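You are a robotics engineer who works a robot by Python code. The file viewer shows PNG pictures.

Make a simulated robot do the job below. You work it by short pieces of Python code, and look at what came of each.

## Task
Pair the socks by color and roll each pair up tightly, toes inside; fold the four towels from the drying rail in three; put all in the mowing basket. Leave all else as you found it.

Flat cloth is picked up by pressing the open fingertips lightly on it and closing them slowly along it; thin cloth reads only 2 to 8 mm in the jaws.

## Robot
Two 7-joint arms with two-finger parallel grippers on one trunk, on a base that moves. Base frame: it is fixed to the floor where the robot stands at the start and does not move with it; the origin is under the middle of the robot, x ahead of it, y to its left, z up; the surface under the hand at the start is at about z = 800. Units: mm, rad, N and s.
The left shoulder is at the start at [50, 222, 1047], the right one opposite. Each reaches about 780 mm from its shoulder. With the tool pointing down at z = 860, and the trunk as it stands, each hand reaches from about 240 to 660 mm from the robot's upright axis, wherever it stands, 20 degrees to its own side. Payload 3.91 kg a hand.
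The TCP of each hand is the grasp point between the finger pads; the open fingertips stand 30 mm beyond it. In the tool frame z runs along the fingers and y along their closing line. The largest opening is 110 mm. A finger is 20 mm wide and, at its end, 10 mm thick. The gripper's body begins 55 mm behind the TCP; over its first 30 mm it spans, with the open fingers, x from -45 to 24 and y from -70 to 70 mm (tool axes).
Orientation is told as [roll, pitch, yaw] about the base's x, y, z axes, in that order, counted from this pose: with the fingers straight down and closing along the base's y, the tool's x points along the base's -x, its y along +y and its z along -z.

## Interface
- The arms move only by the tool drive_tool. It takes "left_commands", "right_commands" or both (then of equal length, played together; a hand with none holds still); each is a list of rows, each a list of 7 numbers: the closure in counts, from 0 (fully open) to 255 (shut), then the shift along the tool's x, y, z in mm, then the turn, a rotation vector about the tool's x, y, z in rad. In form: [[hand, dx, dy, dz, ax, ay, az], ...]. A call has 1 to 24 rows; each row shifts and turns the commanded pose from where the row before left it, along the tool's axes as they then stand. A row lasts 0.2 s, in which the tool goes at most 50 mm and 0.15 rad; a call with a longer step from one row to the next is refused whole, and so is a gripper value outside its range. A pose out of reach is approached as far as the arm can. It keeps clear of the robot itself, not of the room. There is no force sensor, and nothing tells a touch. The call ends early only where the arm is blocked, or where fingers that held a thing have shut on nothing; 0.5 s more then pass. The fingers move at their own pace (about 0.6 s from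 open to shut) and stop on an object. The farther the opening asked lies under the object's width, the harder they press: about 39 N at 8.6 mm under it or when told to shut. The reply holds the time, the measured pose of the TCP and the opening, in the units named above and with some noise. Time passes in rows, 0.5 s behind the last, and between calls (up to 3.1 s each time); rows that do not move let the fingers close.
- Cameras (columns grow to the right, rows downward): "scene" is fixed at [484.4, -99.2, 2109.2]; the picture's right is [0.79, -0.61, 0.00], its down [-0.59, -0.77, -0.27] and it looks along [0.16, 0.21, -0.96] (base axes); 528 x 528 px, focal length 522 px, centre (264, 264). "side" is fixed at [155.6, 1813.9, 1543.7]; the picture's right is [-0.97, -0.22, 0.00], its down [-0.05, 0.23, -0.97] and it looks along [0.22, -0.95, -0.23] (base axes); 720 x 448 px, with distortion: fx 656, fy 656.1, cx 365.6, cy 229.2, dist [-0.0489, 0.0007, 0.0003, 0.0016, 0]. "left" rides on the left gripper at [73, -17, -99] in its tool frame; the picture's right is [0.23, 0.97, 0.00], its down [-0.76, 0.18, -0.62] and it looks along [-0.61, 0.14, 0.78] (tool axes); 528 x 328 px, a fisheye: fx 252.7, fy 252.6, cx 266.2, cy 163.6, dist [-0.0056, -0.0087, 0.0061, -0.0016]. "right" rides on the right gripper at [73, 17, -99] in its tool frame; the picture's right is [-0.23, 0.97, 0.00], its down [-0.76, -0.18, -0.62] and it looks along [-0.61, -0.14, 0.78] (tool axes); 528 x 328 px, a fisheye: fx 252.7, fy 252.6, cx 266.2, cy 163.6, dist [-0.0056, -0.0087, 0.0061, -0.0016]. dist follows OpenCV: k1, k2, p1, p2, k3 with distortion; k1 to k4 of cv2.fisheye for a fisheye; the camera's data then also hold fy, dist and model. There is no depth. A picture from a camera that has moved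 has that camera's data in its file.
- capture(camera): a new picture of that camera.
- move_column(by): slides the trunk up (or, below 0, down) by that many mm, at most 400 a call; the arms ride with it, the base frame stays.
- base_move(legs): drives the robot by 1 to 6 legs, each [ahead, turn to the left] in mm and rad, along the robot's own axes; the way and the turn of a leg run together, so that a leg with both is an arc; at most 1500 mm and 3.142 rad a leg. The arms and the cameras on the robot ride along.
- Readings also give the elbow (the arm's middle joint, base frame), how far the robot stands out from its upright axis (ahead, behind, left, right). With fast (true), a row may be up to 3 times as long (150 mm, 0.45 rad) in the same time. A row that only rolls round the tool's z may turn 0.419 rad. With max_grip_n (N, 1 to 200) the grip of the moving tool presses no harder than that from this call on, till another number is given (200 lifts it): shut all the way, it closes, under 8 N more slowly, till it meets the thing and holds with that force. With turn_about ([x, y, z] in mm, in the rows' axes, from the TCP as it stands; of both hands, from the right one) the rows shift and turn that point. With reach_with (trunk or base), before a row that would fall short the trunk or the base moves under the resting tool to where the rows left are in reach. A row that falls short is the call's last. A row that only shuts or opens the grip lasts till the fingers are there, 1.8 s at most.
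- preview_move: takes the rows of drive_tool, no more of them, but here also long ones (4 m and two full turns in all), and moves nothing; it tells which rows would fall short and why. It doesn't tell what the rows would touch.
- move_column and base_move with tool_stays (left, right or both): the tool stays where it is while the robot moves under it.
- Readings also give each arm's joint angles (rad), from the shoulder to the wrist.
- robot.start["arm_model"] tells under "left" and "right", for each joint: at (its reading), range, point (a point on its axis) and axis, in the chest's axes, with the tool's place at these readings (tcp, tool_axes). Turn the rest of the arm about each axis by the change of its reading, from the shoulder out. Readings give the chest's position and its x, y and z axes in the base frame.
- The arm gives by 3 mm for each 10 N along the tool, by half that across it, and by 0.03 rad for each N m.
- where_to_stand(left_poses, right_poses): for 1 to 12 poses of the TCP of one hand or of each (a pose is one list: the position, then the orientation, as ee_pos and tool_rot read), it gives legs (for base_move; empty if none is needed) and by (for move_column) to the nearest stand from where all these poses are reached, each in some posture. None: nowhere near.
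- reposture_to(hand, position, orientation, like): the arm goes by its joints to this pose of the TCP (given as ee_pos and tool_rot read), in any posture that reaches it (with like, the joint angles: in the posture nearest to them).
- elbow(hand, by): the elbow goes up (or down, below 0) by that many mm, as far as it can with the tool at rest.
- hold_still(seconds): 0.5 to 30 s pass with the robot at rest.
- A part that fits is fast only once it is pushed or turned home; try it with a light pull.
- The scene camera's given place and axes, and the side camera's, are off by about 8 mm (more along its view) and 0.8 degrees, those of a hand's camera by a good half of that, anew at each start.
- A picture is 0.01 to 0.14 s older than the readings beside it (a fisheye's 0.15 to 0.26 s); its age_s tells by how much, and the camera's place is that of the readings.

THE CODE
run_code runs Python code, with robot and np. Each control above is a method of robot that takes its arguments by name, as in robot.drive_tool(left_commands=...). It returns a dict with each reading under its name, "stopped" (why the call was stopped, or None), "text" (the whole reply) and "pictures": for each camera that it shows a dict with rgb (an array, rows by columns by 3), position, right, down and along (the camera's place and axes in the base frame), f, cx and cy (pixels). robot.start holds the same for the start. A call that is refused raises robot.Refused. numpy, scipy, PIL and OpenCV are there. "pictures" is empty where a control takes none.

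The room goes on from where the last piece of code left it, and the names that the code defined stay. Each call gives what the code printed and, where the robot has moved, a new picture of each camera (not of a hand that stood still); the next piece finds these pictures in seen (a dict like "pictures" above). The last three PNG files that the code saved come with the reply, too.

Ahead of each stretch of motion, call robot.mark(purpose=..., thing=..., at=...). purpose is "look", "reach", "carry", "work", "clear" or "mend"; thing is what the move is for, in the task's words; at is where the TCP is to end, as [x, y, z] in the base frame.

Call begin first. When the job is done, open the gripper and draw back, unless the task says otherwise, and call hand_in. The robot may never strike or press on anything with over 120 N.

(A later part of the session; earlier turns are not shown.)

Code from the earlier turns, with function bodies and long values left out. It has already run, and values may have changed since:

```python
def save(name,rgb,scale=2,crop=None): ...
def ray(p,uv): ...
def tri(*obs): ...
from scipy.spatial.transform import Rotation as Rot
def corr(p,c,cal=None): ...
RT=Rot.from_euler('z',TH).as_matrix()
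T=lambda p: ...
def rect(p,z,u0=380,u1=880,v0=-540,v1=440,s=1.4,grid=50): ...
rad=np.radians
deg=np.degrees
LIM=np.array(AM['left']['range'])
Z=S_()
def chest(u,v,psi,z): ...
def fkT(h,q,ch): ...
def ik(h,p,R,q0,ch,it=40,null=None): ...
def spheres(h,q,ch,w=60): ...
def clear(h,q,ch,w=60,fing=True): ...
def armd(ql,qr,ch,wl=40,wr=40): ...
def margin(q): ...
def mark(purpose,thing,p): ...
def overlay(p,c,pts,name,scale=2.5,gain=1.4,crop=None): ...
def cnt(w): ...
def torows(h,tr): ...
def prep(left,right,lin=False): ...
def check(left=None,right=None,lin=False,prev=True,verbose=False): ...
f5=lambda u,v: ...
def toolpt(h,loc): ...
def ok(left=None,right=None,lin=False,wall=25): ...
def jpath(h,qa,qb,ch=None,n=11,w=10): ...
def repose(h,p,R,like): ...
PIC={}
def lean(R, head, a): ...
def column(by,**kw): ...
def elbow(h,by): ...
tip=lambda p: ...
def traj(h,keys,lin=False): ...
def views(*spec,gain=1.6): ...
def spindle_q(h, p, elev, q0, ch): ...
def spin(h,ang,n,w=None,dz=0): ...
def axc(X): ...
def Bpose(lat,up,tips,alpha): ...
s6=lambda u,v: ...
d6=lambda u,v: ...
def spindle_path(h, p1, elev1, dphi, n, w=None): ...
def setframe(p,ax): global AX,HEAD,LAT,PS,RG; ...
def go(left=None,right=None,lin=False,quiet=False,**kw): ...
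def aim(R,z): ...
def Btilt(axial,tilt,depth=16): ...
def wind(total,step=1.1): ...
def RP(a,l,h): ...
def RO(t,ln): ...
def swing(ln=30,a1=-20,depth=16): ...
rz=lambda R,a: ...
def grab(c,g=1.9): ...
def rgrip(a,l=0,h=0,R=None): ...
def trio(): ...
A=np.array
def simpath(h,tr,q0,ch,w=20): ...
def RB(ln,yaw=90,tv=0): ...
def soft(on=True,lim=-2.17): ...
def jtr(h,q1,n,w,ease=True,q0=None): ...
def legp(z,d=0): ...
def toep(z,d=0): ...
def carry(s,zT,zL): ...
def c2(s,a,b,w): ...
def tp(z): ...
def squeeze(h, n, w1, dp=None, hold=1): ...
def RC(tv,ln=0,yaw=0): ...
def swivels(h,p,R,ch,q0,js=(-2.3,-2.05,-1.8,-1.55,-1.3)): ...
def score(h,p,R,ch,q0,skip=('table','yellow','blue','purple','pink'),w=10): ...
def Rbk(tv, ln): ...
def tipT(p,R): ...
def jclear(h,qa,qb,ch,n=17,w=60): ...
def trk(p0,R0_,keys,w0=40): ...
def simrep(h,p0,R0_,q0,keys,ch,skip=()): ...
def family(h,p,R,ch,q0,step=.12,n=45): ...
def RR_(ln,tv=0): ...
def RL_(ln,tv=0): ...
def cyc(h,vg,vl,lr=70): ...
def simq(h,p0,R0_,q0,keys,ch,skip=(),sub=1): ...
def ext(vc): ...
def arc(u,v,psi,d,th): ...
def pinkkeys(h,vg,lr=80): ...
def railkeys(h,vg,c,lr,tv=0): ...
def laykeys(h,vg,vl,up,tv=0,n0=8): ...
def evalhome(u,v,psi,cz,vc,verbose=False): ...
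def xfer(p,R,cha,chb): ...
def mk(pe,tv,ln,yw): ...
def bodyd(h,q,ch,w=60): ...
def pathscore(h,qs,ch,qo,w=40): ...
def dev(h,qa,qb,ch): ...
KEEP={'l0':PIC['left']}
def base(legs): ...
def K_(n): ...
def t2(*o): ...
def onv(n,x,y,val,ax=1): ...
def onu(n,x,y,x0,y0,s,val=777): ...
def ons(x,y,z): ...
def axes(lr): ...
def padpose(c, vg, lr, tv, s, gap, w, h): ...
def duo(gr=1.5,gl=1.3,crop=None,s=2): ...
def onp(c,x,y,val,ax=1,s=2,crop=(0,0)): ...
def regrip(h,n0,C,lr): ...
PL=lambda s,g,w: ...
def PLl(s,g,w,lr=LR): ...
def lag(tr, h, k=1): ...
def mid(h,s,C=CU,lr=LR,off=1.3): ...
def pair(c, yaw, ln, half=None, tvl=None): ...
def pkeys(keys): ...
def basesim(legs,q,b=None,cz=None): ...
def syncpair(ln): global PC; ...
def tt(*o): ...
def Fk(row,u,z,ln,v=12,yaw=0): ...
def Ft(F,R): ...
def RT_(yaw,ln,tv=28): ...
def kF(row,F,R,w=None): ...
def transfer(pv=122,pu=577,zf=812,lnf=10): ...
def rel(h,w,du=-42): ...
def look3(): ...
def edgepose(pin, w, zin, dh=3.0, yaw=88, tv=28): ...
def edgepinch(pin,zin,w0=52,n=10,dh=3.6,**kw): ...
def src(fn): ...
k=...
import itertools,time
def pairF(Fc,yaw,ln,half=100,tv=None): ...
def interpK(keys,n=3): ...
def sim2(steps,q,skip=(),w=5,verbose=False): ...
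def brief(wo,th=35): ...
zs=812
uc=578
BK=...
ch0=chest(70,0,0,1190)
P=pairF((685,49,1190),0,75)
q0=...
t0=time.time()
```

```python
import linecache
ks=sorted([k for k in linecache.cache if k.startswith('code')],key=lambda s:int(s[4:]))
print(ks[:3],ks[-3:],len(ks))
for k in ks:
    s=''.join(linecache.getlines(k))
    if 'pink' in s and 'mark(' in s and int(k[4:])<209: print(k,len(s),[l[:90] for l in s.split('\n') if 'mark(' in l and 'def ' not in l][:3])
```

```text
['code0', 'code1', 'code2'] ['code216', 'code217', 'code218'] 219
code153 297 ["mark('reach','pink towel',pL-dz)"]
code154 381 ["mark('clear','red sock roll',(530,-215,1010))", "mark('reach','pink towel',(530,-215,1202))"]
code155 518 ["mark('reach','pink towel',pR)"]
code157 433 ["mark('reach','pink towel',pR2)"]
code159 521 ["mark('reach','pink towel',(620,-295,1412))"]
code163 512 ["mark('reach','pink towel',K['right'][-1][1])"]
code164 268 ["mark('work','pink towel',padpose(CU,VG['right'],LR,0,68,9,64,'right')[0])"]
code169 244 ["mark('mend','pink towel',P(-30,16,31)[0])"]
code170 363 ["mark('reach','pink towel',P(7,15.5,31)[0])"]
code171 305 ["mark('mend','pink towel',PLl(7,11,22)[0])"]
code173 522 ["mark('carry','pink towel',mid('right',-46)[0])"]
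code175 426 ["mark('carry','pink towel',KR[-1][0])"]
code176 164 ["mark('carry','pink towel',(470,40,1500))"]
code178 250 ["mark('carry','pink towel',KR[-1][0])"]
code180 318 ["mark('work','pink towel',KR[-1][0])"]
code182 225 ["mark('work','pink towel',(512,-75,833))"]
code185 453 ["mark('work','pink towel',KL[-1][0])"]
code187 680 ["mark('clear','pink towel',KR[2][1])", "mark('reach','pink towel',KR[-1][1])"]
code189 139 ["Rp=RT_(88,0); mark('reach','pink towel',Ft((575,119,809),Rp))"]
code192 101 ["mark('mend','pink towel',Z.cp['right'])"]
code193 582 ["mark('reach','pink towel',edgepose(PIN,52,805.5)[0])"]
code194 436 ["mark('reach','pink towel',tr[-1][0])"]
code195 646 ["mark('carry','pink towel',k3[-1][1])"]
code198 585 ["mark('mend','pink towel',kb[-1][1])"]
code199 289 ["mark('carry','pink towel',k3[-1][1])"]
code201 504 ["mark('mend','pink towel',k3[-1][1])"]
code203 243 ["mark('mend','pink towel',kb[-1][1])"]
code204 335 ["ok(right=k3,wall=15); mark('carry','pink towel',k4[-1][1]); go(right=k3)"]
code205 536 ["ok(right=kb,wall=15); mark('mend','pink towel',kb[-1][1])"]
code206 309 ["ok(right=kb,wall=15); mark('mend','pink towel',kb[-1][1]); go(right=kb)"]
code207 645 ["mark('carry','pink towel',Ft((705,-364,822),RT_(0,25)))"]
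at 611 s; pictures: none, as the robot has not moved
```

```python
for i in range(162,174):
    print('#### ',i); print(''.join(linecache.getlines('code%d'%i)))
save('a.png',grab('left',1.4),2)
```

```text
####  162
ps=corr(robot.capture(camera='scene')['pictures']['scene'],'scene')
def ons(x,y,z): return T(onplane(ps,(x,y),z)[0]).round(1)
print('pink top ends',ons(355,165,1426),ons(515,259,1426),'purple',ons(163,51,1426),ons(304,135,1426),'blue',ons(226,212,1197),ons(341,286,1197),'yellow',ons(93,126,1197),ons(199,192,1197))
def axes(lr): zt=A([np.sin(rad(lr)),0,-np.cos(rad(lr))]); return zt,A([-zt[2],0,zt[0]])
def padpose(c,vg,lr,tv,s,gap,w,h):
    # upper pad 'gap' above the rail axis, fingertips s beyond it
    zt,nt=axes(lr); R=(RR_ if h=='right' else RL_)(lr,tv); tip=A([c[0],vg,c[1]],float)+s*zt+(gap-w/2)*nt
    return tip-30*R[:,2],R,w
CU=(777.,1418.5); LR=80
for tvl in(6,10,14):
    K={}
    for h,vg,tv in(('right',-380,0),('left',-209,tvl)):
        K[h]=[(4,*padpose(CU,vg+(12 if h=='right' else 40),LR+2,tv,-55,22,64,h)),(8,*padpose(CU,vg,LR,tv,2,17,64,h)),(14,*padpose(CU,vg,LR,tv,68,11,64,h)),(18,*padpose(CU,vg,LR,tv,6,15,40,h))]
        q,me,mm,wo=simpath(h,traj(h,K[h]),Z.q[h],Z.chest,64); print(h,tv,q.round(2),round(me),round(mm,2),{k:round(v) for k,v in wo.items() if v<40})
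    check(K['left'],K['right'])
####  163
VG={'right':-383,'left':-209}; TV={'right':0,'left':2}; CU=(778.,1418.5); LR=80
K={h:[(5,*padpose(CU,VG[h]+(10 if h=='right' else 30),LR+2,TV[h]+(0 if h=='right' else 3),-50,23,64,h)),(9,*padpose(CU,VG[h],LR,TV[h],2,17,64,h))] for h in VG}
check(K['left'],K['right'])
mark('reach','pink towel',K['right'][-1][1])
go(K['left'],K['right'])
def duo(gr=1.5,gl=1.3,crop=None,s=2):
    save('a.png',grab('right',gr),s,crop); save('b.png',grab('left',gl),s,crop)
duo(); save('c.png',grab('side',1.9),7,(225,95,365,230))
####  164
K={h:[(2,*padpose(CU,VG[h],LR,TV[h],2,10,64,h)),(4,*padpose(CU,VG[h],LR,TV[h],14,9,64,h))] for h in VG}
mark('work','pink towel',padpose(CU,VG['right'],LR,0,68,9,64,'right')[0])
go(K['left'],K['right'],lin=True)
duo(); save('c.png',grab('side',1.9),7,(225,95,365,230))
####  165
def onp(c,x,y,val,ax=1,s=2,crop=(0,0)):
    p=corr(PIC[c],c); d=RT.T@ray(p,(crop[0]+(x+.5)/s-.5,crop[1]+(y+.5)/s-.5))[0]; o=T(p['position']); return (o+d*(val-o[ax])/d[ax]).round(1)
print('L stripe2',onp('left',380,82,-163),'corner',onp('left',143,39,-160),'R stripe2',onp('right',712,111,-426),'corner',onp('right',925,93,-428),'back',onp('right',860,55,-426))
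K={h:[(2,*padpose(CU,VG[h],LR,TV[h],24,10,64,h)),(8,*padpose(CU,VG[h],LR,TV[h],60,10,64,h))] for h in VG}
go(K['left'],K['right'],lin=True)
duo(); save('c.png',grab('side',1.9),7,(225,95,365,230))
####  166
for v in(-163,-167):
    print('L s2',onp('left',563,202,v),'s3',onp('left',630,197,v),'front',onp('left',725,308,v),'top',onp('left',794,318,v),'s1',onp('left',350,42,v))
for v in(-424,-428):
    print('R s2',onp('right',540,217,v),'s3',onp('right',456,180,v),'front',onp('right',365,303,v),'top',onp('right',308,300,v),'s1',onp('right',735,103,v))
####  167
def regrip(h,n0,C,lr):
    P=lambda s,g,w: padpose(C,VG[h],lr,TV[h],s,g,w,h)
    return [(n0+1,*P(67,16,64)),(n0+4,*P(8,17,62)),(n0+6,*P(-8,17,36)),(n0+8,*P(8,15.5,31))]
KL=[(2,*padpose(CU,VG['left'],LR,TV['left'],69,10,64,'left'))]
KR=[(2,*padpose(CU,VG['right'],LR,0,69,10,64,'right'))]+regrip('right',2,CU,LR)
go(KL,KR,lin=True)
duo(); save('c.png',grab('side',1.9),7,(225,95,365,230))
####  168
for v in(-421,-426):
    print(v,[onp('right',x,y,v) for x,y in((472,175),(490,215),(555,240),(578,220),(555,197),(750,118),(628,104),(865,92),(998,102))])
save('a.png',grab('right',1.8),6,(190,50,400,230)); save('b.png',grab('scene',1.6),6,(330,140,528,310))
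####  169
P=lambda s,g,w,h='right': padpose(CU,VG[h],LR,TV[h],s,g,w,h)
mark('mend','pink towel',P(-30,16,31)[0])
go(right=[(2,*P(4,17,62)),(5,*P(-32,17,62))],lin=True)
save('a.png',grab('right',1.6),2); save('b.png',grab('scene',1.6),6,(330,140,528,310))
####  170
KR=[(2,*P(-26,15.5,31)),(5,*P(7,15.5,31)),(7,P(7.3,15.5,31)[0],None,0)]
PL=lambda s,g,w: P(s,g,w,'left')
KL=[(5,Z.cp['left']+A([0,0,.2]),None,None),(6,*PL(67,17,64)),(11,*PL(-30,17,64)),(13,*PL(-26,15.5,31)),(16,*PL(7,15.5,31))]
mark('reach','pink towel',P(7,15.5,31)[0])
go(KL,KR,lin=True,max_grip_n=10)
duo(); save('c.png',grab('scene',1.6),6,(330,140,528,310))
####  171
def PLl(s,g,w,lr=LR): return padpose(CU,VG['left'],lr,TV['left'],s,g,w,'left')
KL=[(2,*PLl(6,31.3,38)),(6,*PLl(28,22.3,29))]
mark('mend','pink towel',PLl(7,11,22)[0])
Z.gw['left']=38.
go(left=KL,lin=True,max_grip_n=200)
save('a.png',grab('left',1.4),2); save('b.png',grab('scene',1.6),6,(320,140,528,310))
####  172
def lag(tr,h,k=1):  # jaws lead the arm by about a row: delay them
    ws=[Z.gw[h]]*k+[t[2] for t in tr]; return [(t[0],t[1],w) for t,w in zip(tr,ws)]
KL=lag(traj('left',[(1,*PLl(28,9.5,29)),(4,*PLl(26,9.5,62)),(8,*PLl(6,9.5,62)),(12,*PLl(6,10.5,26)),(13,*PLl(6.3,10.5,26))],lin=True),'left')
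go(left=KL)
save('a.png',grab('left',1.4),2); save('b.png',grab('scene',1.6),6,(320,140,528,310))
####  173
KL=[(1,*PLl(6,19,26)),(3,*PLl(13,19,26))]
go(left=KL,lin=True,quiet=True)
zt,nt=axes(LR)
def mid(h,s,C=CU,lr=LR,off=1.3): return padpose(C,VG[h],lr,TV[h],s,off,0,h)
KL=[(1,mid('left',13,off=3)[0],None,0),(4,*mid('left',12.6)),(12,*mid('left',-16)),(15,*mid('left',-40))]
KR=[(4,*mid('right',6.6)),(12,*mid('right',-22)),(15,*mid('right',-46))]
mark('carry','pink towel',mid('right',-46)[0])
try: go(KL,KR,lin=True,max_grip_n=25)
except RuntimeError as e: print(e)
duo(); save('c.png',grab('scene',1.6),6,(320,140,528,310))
at 611 s; pictures: a.png
```

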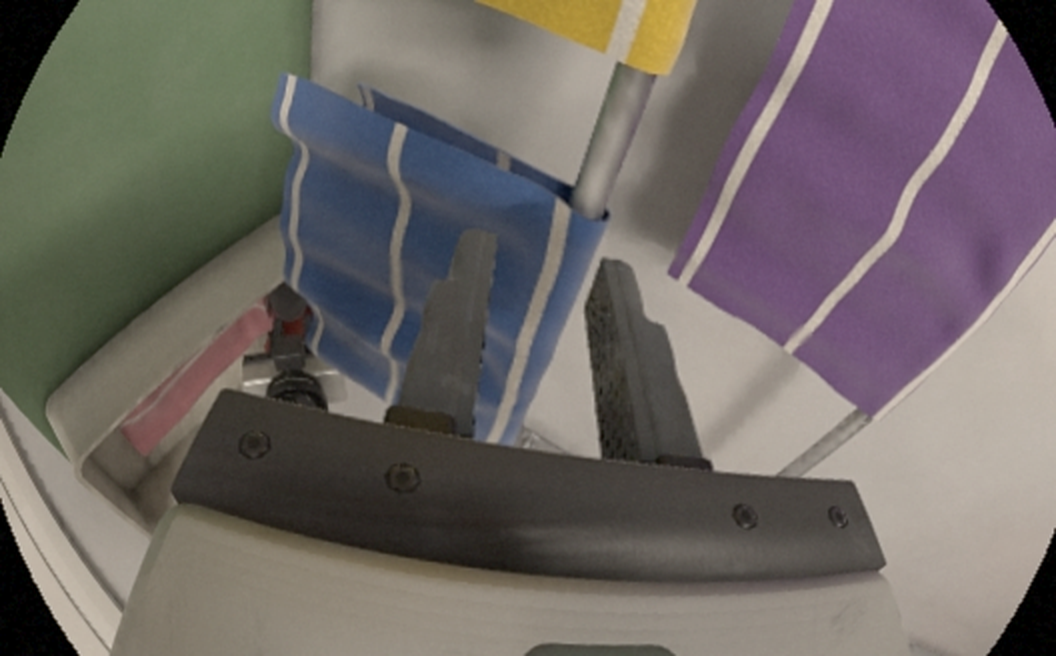

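```python
def avg(c,n=6):
    ps=[robot.capture(camera=c)['pictures'][c] for _ in range(n)]; p=dict(ps[-1]); p['rgb']=np.mean([x['rgb'] for x in ps],0).round().astype(np.uint8); PIC[c]=p; return p
def gam(rgb,g=1.5): return np.clip(255*(rgb/255.*g)**.75,0,255).astype(np.uint8)
p=avg('left'); save('a.png',gam(p['rgb'],1.4),8,(265,10,355,130))
print(list(KEEP))
for n in('l0','l1'): print(n,T(KEEP[n]['position']).round())
print(T(p['position']).round())
save('b.png',gam(KEEP['l0']['rgb'],1.4),2); save('c.png',gam(KEEP['l1']['rgb'],1.4),2)
```

```text
['l0', 'r0', 'l1', 'r1', 'r2', 'l2', 'l3']
l0 [ 467.  253. 1223.]
l1 [ 467.  252. 1412.]
[ 497.  119. 1236.]
at 611 s; pictures: a.png, b.png, c.png
```

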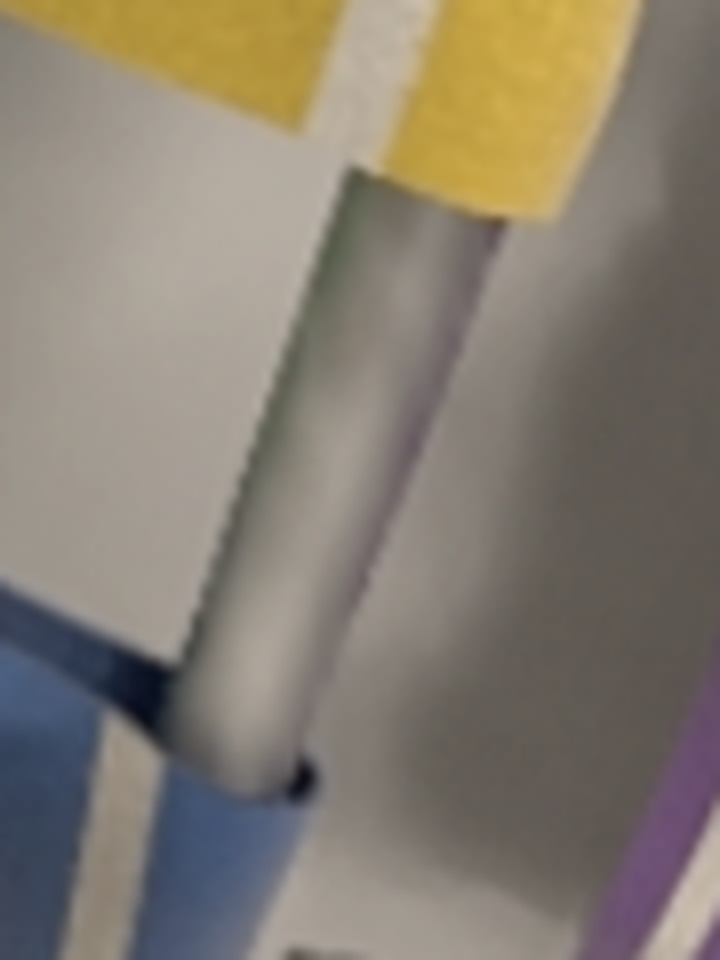

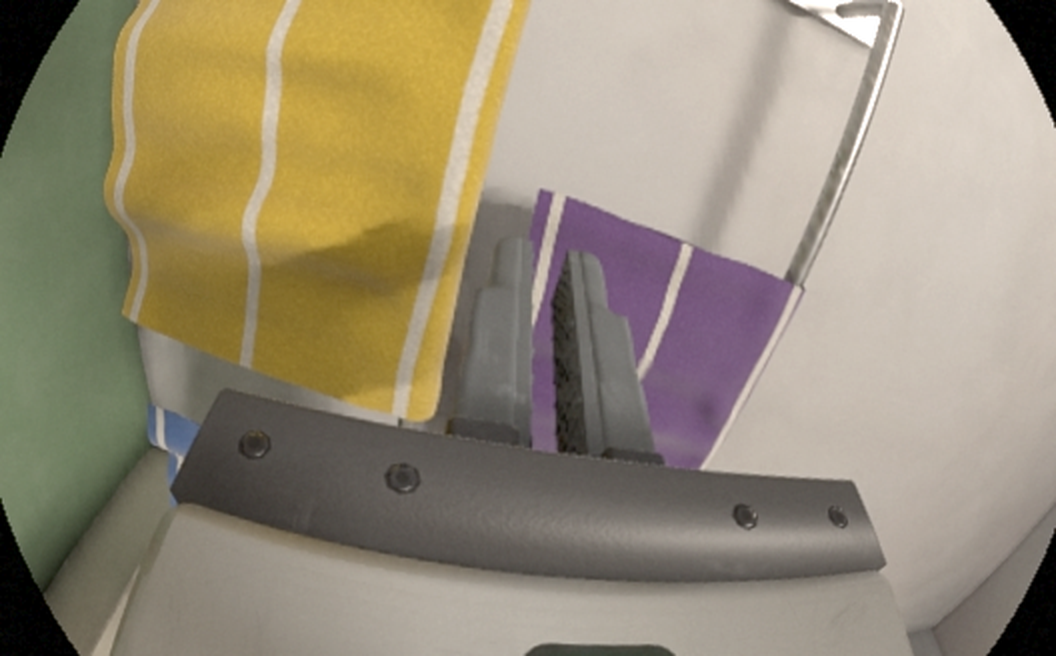

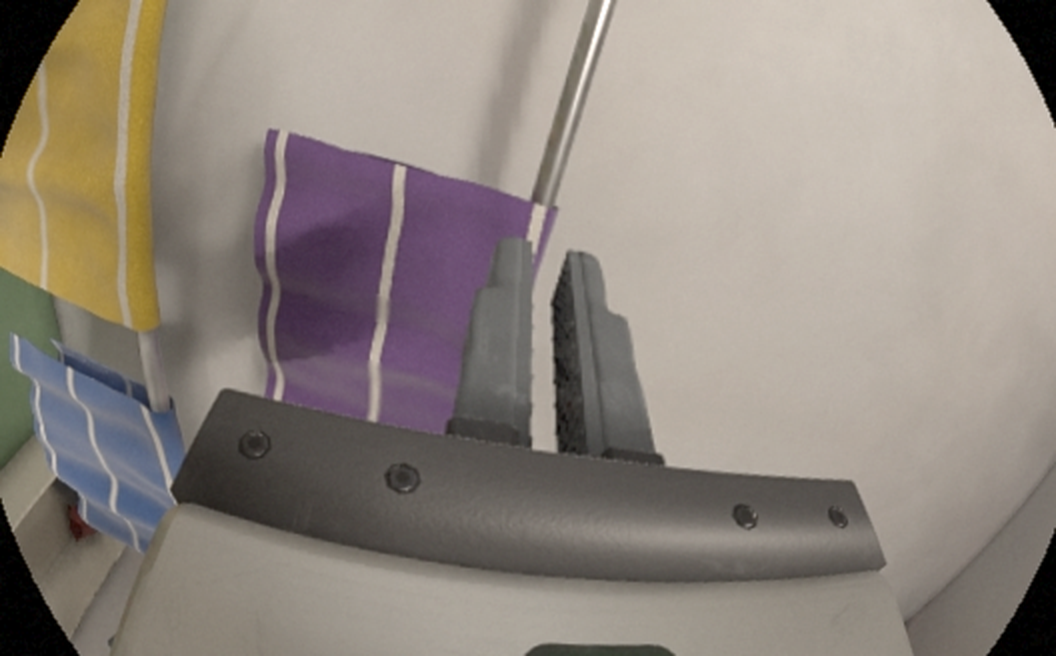

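```python
def angs(p,c,pts,s,cr):
    p=corr(p,c); o=T(p['position']); out=[]
    for x,y in pts:
        d=RT.T@ray(p,(cr[0]+(x+.5)/s-.5,cr[1]+(y+.5)/s-.5))[0]; out.append(np.arctan2(d[2],d[0]))
    return o,A(out)
o,a1=angs(PIC['left'],'left',[(335,200),(265,420),(185,650)],8,(265,10)); _,a2=angs(PIC['left'],'left',[(498,250),(410,475),(310,720)],8,(265,10))
print(o,deg(a1),deg(a2)); am=(a1.mean()+a2.mean())/2; d=8/np.sin((a2.mean()-a1.mean())/2); print('by radius',o[0]+d*np.cos(am),o[2]+d*np.sin(am))
o2,b1=angs(KEEP['l1'],'left',[(138,340),(146,385)],2,(0,0)); _,b2=angs(KEEP['l1'],'left',[(158,340),(165,385)],2,(0,0)); bm=(b1.mean()+b2.mean())/2
t=np.linalg.solve(A([[np.cos(am),-np.cos(bm)],[np.sin(am),-np.sin(bm)]]),(o2-o)[[0,2]]); print('by two views',o[0]+t[0]*np.cos(am),o[2]+t[0]*np.sin(am))
print('z at u=678',o[2]+(678-o[0])*np.tan(am))
for nm,(x,y) in dict(blue_edge=(563,200),s2=(400,125),corner=(280,73),yel=(625,62)).items(): print(nm,onp('left',x,y,668,0))
```

```text
[ 493.83125355  124.86311239 1232.58377134] [-15.15578229 -15.02139123 -15.07644064] [-10.35495612 -10.37796787 -10.49791629]
by radius 685.1739512493308 1189.2964346935894
by two views 679.1853284887096 1190.6512370070259
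z at u=678 1190.919393116181
blue_edge [ 668.    10.1 1182.9]
s2 [ 668.     9.8 1094.1]
corner [668.   12.6 999.6]
yel [ 668.    76.  1188.5]
at 611 s; pictures: none, as the robot has not moved
```

```python
CL=(679.,1190.4); LR=76; VG={'right':-218,'left':-18}; TV={'right':0,'left':4}; CC=CL
PP=lambda h,s,g,w,dv=0: padpose(CC,VG[h]+dv,LR,TV[h],s,g,w,h)
KR=[kF(4,(670,-356,945),RT_(0,45,13),30),kF(9,(590,-305,1075),RT_(0,60,7),34),(14,*PP('right',-70,12,36,-12)),(17,*PP('right',-32,18,36))]
KL=[(9,Z.cp['left']+A([0,0,.1]),None,None),(17,*PP('left',-32,18,36))]
check(KL,KR,verbose=False)
qs={'left':simpath('left',traj('left',KL),Z.q['left'],Z.chest)[0],'right':simpath('right',traj('right',KR),Z.q['right'],Z.chest)[0]}
vc=-50
K2=[((648,-118,1196),0,76),((715,-118,1180),0,76),((640,-118,1200),0,76),((560,-100,1250),0,72),((490,-70,1280),0,60),((490,vc,1180),0,45),((504,vc,1031),0,33),((628,vc,918),0,44),((626,vc,897),0,45),((562,vc,848),0,50),((528,vc,819),0,52)]
q,wo=sim2([(Z.chest,pairF(x[:3],x[3],x[4],tv=TV)) for x in interpK(K2)],qs,skip=('blue',),verbose=True); print(brief(wo))
```

```text
left n 17 step 11 mm 0.029 rad ikerr 0.1 marg 0.27 q [ 1.99 -0.13 -1.84  1.4   0.67 -1.29  0.18] elb [ 372.  274. 1305.] {'rail': (26, 17), 'blue': (17, 17)}
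right n 17 step 36 mm 0.061 rad ikerr 0.0 marg 0.39 q [ 1.31  1.24 -1.05  2.    0.61 -0.9  -0.59] elb [ 217. -390. 1172.] {'rail': (27, 17), 'blue': (17, 17)}
arm-arm 115
every row is in reach
0 ('r', array([ 619., -218., 1203.]), array([ 1.3 ,  1.24, -1.05,  2.  ,  0.6 , -0.9 , -0.59]), array([ 217., -391., 1171.])) ('l', array([ 619.,  -16., 1203.]), array([ 1.99, -0.13, -1.84,  1.4 ,  0.67, -1.29,  0.19]), array([ 372.,  274., 1304.]))
1 ('r', array([ 652., -218., 1195.]), array([ 1.3 ,  1.15, -1.07,  1.86,  0.58, -0.85, -0.63]), array([ 241., -379., 1164.])) ('l', array([ 652.,  -16., 1195.]), array([ 1.94, -0.15, -1.87,  1.26,  0.65, -1.2 ,  0.14]), array([ 376.,  266., 1290.]))
2 ('r', array([ 686., -218., 1187.]), array([ 1.31,  1.06, -1.09,  1.72,  0.57, -0.8 , -0.67]), array([ 264., -365., 1159.])) ('l', array([ 686.,  -16., 1187.]), array([ 1.89, -0.19, -1.89,  1.09,  0.64, -1.09,  0.09]), array([ 378.,  255., 1275.]))
3 ('r', array([ 648., -218., 1197.]), array([ 1.3 ,  1.16, -1.07,  1.88,  0.59, -0.86, -0.62]), array([ 238., -380., 1165.])) ('l', array([ 648.,  -16., 1197.]), array([ 1.95, -0.15, -1.87,  1.27,  0.65, -1.21,  0.15]), array([ 375.,  267., 1293.]))
4 ('r', array([ 611., -218., 1207.]), array([ 1.3 ,  1.26, -1.04,  2.03,  0.62, -0.91, -0.59]), array([ 211., -393., 1173.])) ('l', array([ 611.,  -16., 1207.]), array([ 2.  , -0.12, -1.83,  1.43,  0.68, -1.32,  0.19]), array([ 371.,  275., 1309.]))
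5 ('r', array([ 584., -212., 1225.]), array([ 1.35,  1.3 , -1.02,  2.11,  0.71, -1.  , -0.6 ]), array([ 201., -397., 1181.])) ('l', array([ 584.,  -10., 1225.]), array([ 2.05, -0.09, -1.78,  1.53,  0.74, -1.38,  0.18]), array([ 365.,  285., 1324.]))
6 ('r', array([ 558., -206., 1242.]), array([ 1.41,  1.34, -0.98,  2.18,  0.81, -1.09, -0.62]), array([ 192., -400., 1189.])) ('l', array([ 558.,   -4., 1242.]), array([ 2.1 , -0.06, -1.73,  1.61,  0.81, -1.45,  0.18]), array([ 358.,  294., 1339.]))
7 ('r', array([ 531., -200., 1259.]), array([ 1.47,  1.36, -0.94,  2.25,  0.91, -1.19, -0.63]), array([ 185., -402., 1195.])) ('l', array([ 532.,    2., 1259.]), array([ 2.15, -0.03, -1.67,  1.68,  0.88, -1.51,  0.17]), array([ 351.,  302., 1353.]))
8 ('r', array([ 498., -185., 1277.]), array([ 1.59,  1.31, -0.89,  2.27,  1.1 , -1.41, -0.66]), array([ 198., -398., 1206.])) ('l', array([ 498.,   17., 1277.]), array([ 2.2 ,  0.03, -1.56,  1.75,  1.04, -1.58,  0.12]), array([ 343.,  318., 1367.]))
9 ('r', array([ 464., -170., 1295.]), array([ 1.71,  1.22, -0.84,  2.27,  1.27, -1.64, -0.64]), array([ 218., -389., 1221.])) ('l', array([ 464.,   32., 1295.]), array([ 2.24,  0.07, -1.46,  1.78,  1.21, -1.65,  0.09]), array([ 334.,  332., 1378.]))
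10 ('r', array([ 465., -163., 1264.]), array([ 1.67,  1.22, -0.87,  2.29,  1.28, -1.65, -0.61]), array([ 221., -388., 1216.])) ('l', array([ 465.,   39., 1264.]), array([ 2.18,  0.09, -1.47,  1.82,  1.24, -1.64,  0.11]), array([ 345.,  338., 1364.]))
11 ('r', array([ 467., -157., 1233.]), array([ 1.62,  1.21, -0.91,  2.3 ,  1.29, -1.66, -0.58]), array([ 225., -387., 1210.])) ('l', array([ 467.,   45., 1233.]), array([ 2.12,  0.12, -1.49,  1.85,  1.26, -1.62,  0.12]), array([ 355.,  345., 1349.]))
12 ('r', array([ 469., -150., 1201.]), array([ 1.58,  1.19, -0.95,  2.31,  1.29, -1.66, -0.55]), array([ 231., -385., 1204.])) ('l', array([ 469.,   52., 1201.]), array([ 2.06,  0.14, -1.51,  1.87,  1.28, -1.6 ,  0.13]), array([ 364.,  353., 1332.]))
13 ('r', array([ 473., -150., 1165.]), array([ 1.5 ,  1.21, -1.  ,  2.32,  1.25, -1.61, -0.54]), array([ 226., -387., 1194.])) ('l', array([ 473.,   52., 1165.]), array([ 1.99,  0.14, -1.56,  1.88,  1.26, -1.56,  0.15]), array([ 373.,  353., 1314.]))
14 ('r', array([ 478., -150., 1129.]), array([ 1.42,  1.22, -1.05,  2.32,  1.2 , -1.55, -0.53]), array([ 224., -388., 1184.])) ('l', array([ 478.,   52., 1129.]), array([ 1.93,  0.14, -1.61,  1.88,  1.23, -1.52,  0.16]), array([ 380.,  353., 1295.]))
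15 ('r', array([ 483., -150., 1093.]), array([ 1.35,  1.22, -1.1 ,  2.3 ,  1.14, -1.5 , -0.53]), array([ 224., -388., 1174.])) ('l', array([ 483.,   52., 1092.]), array([ 1.86,  0.14, -1.65,  1.86,  1.2 , -1.48,  0.17]), array([ 387.,  352., 1275.]))
16 ('r', array([ 488., -150., 1056.]), array([ 1.29,  1.21, -1.16,  2.27,  1.09, -1.45, -0.53]), array([ 226., -386., 1165.])) ('l', array([ 488.,   52., 1056.]), array([ 1.79,  0.14, -1.7 ,  1.84,  1.17, -1.43,  0.16]), array([ 392.,  351., 1255.]))
17 ('r', array([ 517., -150., 1027.]), array([ 1.22,  1.16, -1.21,  2.19,  0.95, -1.34, -0.54]), array([ 235., -380., 1152.])) ('l', array([ 518.,   52., 1027.]), array([ 1.74,  0.12, -1.77,  1.76,  1.06, -1.35,  0.15]), array([ 396.,  348., 1237.]))
18 ('r', array([ 547., -150.,  998.]), array([ 1.16,  1.11, -1.25,  2.08,  0.83, -1.24, -0.54]), array([ 245., -372., 1138.])) ('l', array([547.,  52., 998.]), array([ 1.68,  0.11, -1.84,  1.67,  0.96, -1.27,  0.14]), array([ 398.,  343., 1219.]))
19 ('r', array([ 577., -150.,  969.]), array([ 1.11,  1.04, -1.28,  1.96,  0.71, -1.13, -0.53]), array([ 256., -362., 1122.])) ('l', array([577.,  52., 969.]), array([ 1.62,  0.08, -1.89,  1.55,  0.86, -1.19,  0.13]), array([ 400.,  335., 1199.]))
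20 ('r', array([ 607., -150.,  940.]), array([ 1.06,  0.97, -1.3 ,  1.82,  0.61, -1.02, -0.52]), array([ 268., -349., 1107.])) ('l', array([607.,  52., 940.]), array([ 1.55,  0.04, -1.94,  1.41,  0.77, -1.1 ,  0.12]), array([ 400.,  324., 1178.]))
21 ('r', array([ 605., -150.,  918.]), array([ 1.01,  0.97, -1.32,  1.81,  0.53, -0.97, -0.48]), array([ 265., -348., 1098.])) ('l', array([605.,  52., 918.]), array([ 1.51,  0.03, -1.97,  1.39,  0.7 , -1.08,  0.17]), array([ 399.,  321., 1165.]))
22 ('r', array([ 572., -150.,  893.]), array([ 0.9 ,  1.02, -1.33,  1.91,  0.34, -0.94, -0.33]), array([ 243., -358., 1088.])) ('l', array([572.,  52., 893.]), array([ 1.46,  0.03, -2.02,  1.5 ,  0.56, -1.16,  0.32]), array([ 397.,  321., 1150.]))
23 ('r', array([ 539., -150.,  867.]), array([ 0.78,  1.06, -1.35,  1.98,  0.12, -0.93, -0.18]), array([ 222., -365., 1079.])) ('l', array([539.,  52., 867.]), array([ 1.4 ,  0.01, -2.08,  1.57,  0.43, -1.25,  0.45]), array([ 394.,  317., 1131.]))
24 ('r', array([ 504., -150.,  837.]), array([ 0.64,  1.08, -1.37,  2.01, -0.11, -0.92, -0.03]), array([ 203., -368., 1068.])) ('l', array([504.,  52., 837.]), array([ 1.32, -0.02, -2.14,  1.6 ,  0.32, -1.33,  0.56]), array([ 387.,  308., 1107.]))
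{'r_m': (np.float64(0.19), 13), 'r_table': (11, 24), 'r_rail': (-13, 2), 'r_basket': (5, 24), 'l_m': (np.float64(0.21), 2), 'l_table': (11, 24), 'l_rail': (-13, 2), 'l_body': (14, 9)}
at 611 s; pictures: scene, side
```

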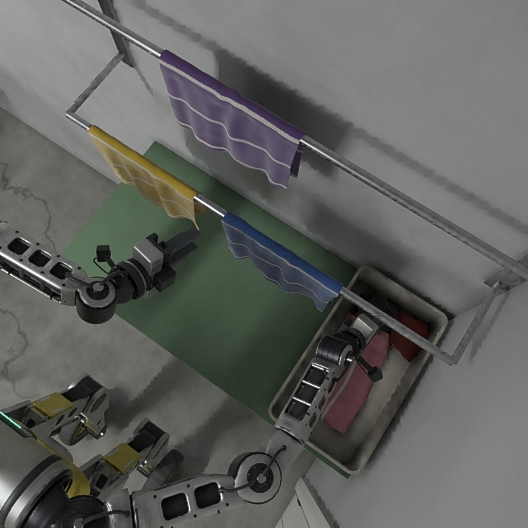

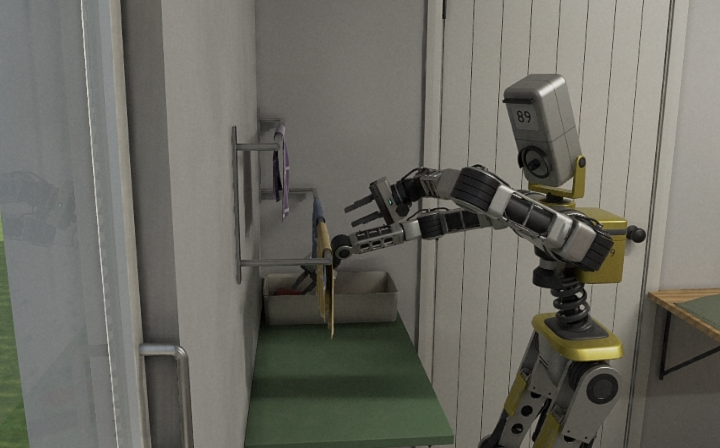

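```python
ok(KL,KR)
mark('reach','blue towel',PP('right',2,10,26)[0])
go(KL,KR)
duo(); save('c.png',grab('scene',1.6),4,(210,200,450,490))
```

```text
left n 17 step 11 mm 0.029 rad ikerr 0.1 marg 0.27 q [ 1.99 -0.13 -1.84  1.4   0.67 -1.29  0.18] elb [ 372.  274. 1305.] {'rail': (26, 17), 'blue': (17, 17)}
right n 17 step 36 mm 0.061 rad ikerr 0.0 marg 0.39 q [ 1.31  1.24 -1.05  2.    0.61 -0.9  -0.59] elb [ 217. -390. 1172.] {'rail': (27, 17), 'blue': (17, 17)}
arm-arm 115
every row is in reach
left p [ 618.5  -16.5 1203.8] err [-0.4 -0.6 -1.6] [ 0.003  0.001 -0.001] w 36.5 q [ 1.99 -0.13 -1.85  1.4   0.67 -1.29  0.18] elb [ 372.  273. 1306.]
right p [ 618.9 -217.6 1203.7] err [ 0.   0.4 -1.7] [ 0.003 -0.004  0.   ] w 36.9 q [ 1.33  1.25 -1.09  2.    0.6  -0.89 -0.57] elb [ 216. -391. 1174.]
chest [  53.1  106.7 1191.1] psi 0.3 t 615.4 stopped None
at 615 s; pictures: scene, right, left, side, a.png, b.png, c.png
```

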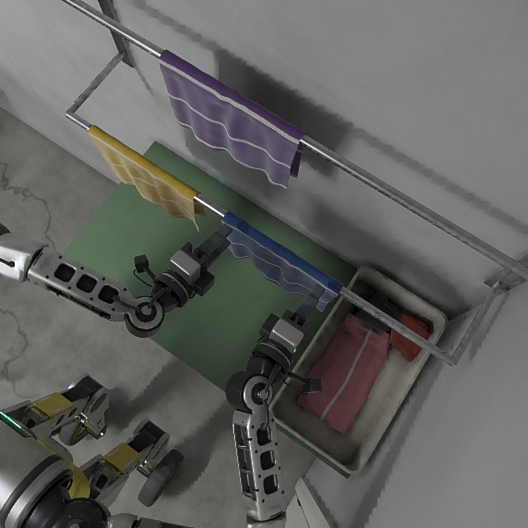

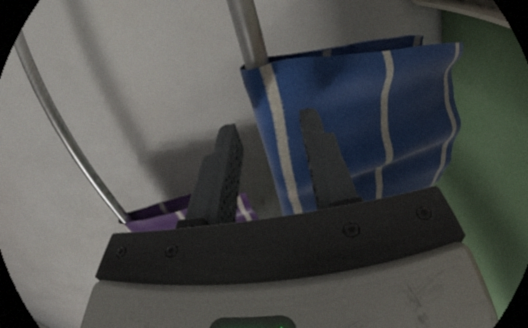

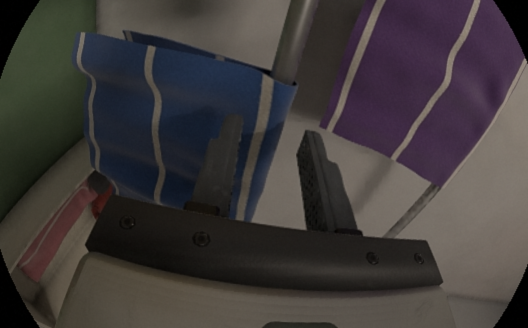

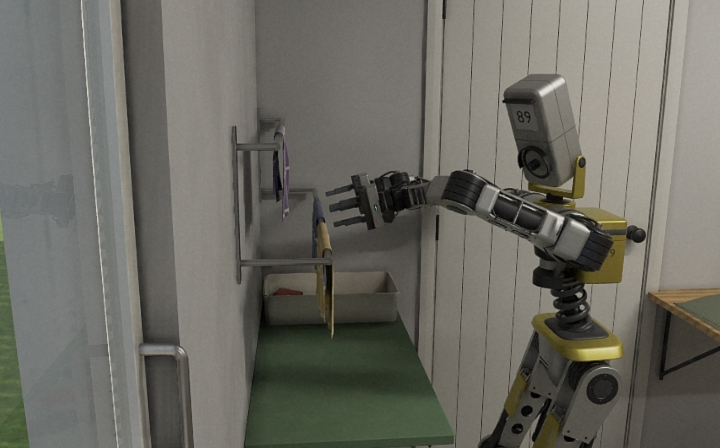

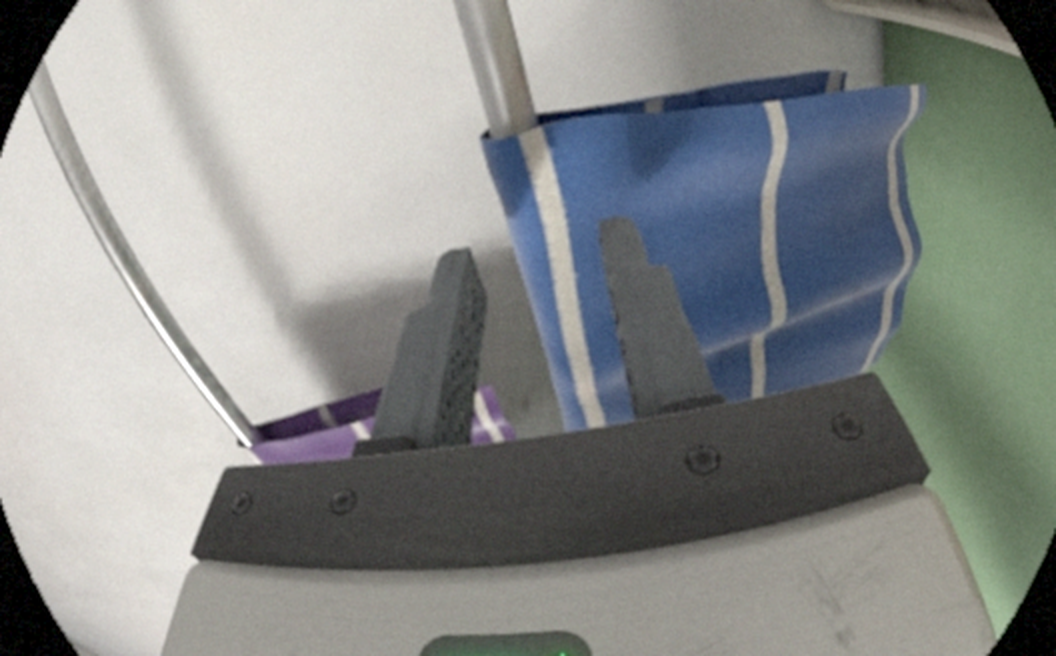

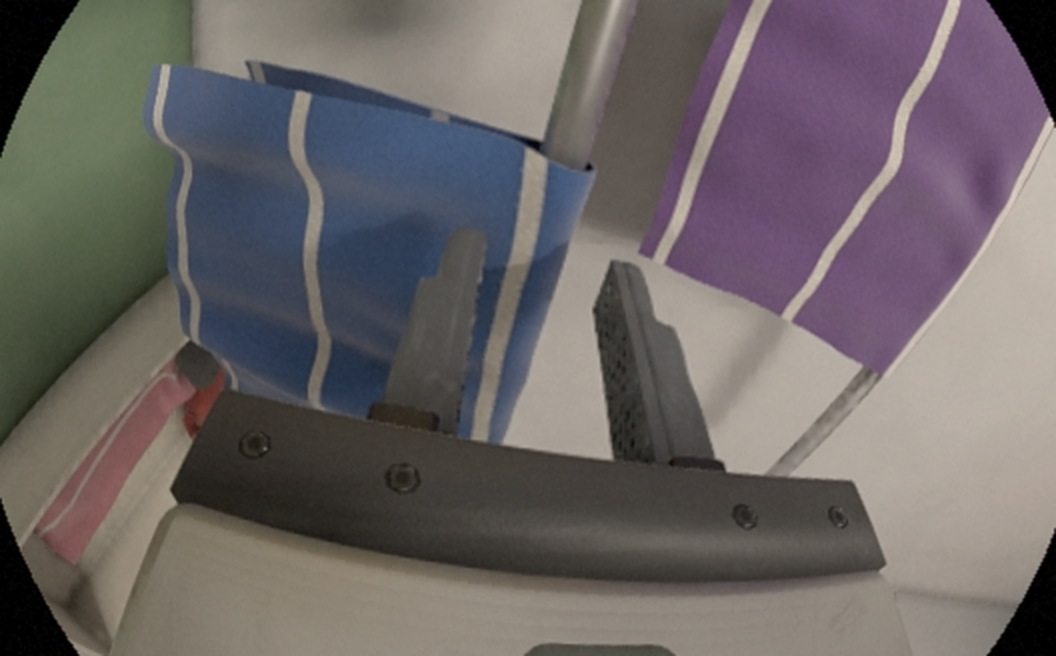

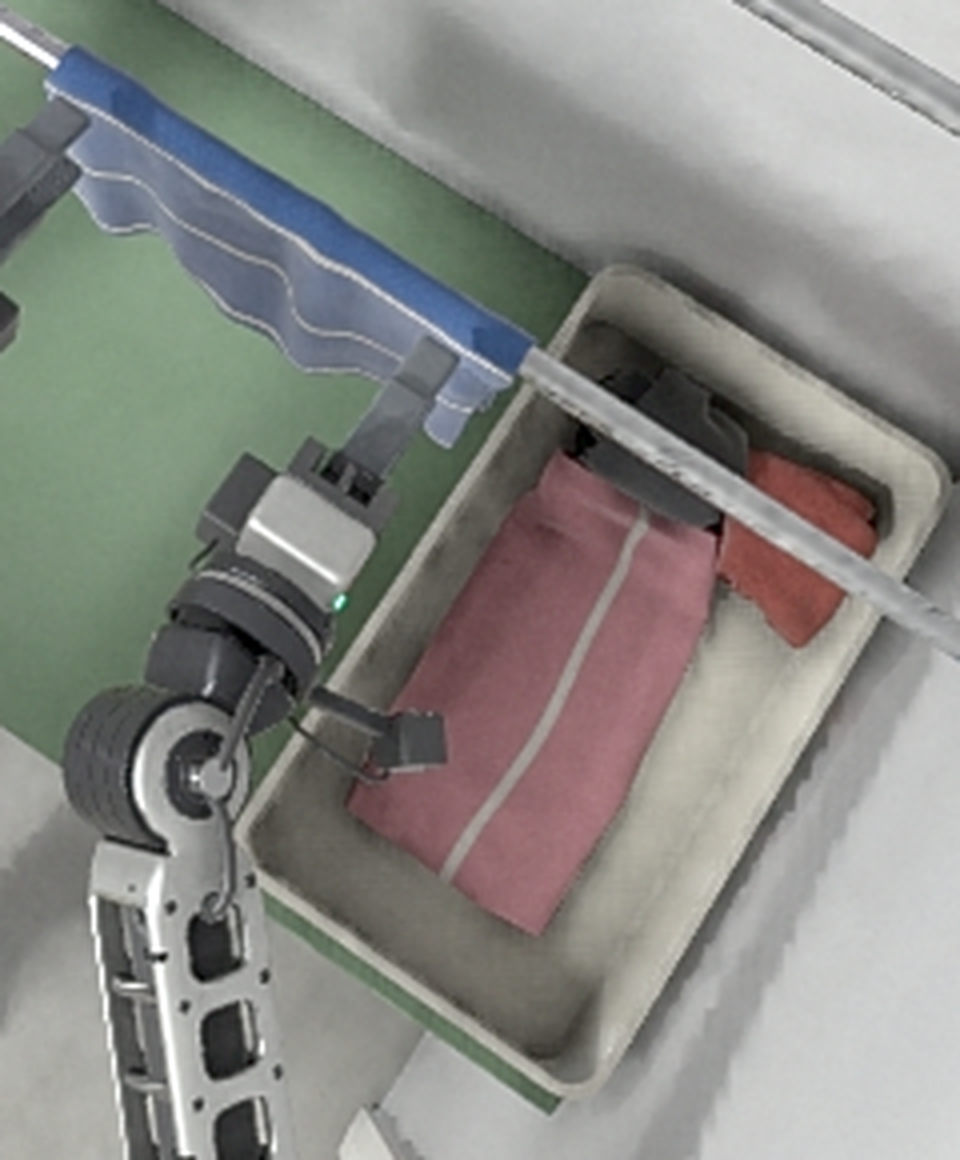

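```python
def railz(c,e1,e2,u,s=2,cr=(0,0)):
    o,a1=angs(PIC[c],c,e1,s,cr); _,a2=angs(PIC[c],c,e2,s,cr); am=(a1.mean()+a2.mean())/2; d=8/np.sin(abs(a2.mean()-a1.mean())/2)
    print(c,'by radius',round(o[0]+d*np.cos(am),1),round(o[2]+d*np.sin(am),1),'z at u',round(o[2]+(u-o[0])*np.tan(am),1))
railz('right',[(457,15),(486,115)],[(512,15),(535,105)],679)
railz('left',[(580,10),(547,130)],[(634,10),(592,145)],679)
print('R',[onp('right',x,y,669,0) for x,y in((531,130),(772,102),(926,86))],'top',onp('right',483,135,679,0))
print('L',[onp('left',x,y,669,0) for x,y in((536,150),(303,92),(155,65))],'top',onp('left',596,168,679,0))
KEEP['bR']=PIC['right']; KEEP['bL']=PIC['left']
print('L corner',t2 and tri((corr(KEEP['l3'],'left'),(280/2,73/2)),(corr(PIC['left'],'left'),(155/2,65/2))))
X,e=tri((corr(KEEP['l3'],'left'),(280/2,73/2)),(corr(PIC['left'],'left'),(155/2,65/2))); print(T(X))
X,e=tri((corr(KEEP['l3'],'left'),(400/2,125/2)),(corr(PIC['left'],'left'),(303/2,92/2))); print(T(X),e)
save('a.png',rect(corr(PIC['scene'],'scene'),810,410,850,-510,-250,2.5,50),1)
```

```text
right by radius 676.7 1187.0 z at u 1186.6
left by radius 686.2 1189.8 z at u 1190.5
R [array([ 669. , -249.4, 1183.4]), array([ 669. , -239.8, 1091.4]), array([ 669. , -237.2,  989.8])] top [ 679.  -249.7 1197.5]
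L [array([ 669. ,    9.6, 1182.6]), array([ 669. ,    9.3, 1093.3]), array([ 669. ,   11.6, 1000.8])] top [ 679.     6.2 1201.8]
L corner (array([633.7, 228.9, 993.4]), [0.8, 0.8])
[673.71088725   9.1945856  993.4       ]
[ 668.65156207    9.2514076  1093.6       ] [0.1, 0.1]
at 615 s; pictures: a.png
```

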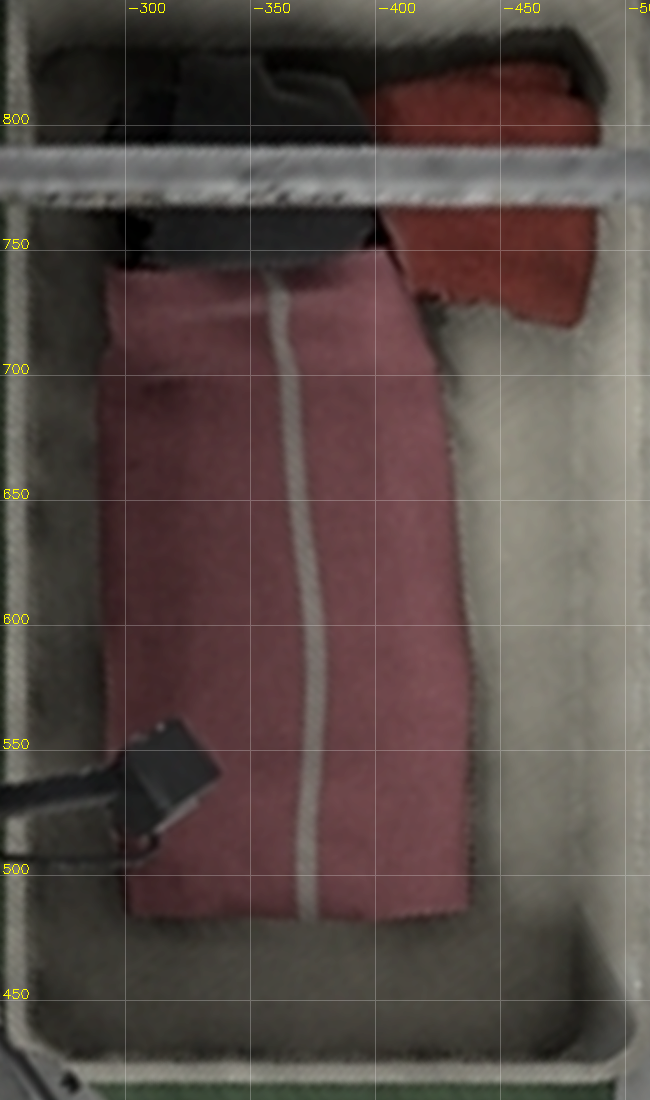

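```python
VG={'right':-220,'left':-20}; CH={'right':(679.,1187.6),'left':(679.,1190.2)}
PP=lambda h,s,g,w,dv=0: padpose(CH[h],VG[h]+dv,LR,TV[h],s,g,w,h)
K={h:[(3,*PP(h,-3,17,32)),(4,*PP(h,1,14,27)),(5,*PP(h,2,9.5,26)),(6,*PP(h,7,9.5,26))] for h in VG}
check(K['left'],K['right'],prev=False)
go(K['left'],K['right'],lin=True)
duo()
```

```text
left n 6 step 12 mm 0.000 rad ikerr 0.1 marg 0.24 q [ 1.93 -0.16 -1.88  1.24  0.65 -1.18  0.14] elb [ 376.  263. 1288.] {'rail': (0, 4), 'blue': (-21, 6)}
right n 6 step 12 mm 0.000 rad ikerr 0.0 marg 0.55 q [ 1.32  1.15 -1.11  1.85  0.57 -0.83 -0.61] elb [ 241. -379. 1166.] {'rail': (-1, 5), 'blue': (-21, 6)}
arm-arm 115
left p [ 654.8  -17.9 1192.6] err [-1.1 -0.   0.2] [ 0.002 -0.008 -0.001] w 23.9 q [ 1.92 -0.16 -1.87  1.24  0.63 -1.19  0.14] elb [ 377.  263. 1286.]
right p [ 655.4 -219.4 1192.1] err [-0.4  0.6  2.3] [-0.002 -0.016  0.002] w 24.3 q [ 1.31  1.15 -1.1   1.85  0.55 -0.82 -0.6 ] elb [ 241. -378. 1164.]
chest [  52.1  107.1 1191.1] psi 0.3 t 617.2 stopped None
at 618 s; pictures: scene, right, left, side, a.png, b.png
```

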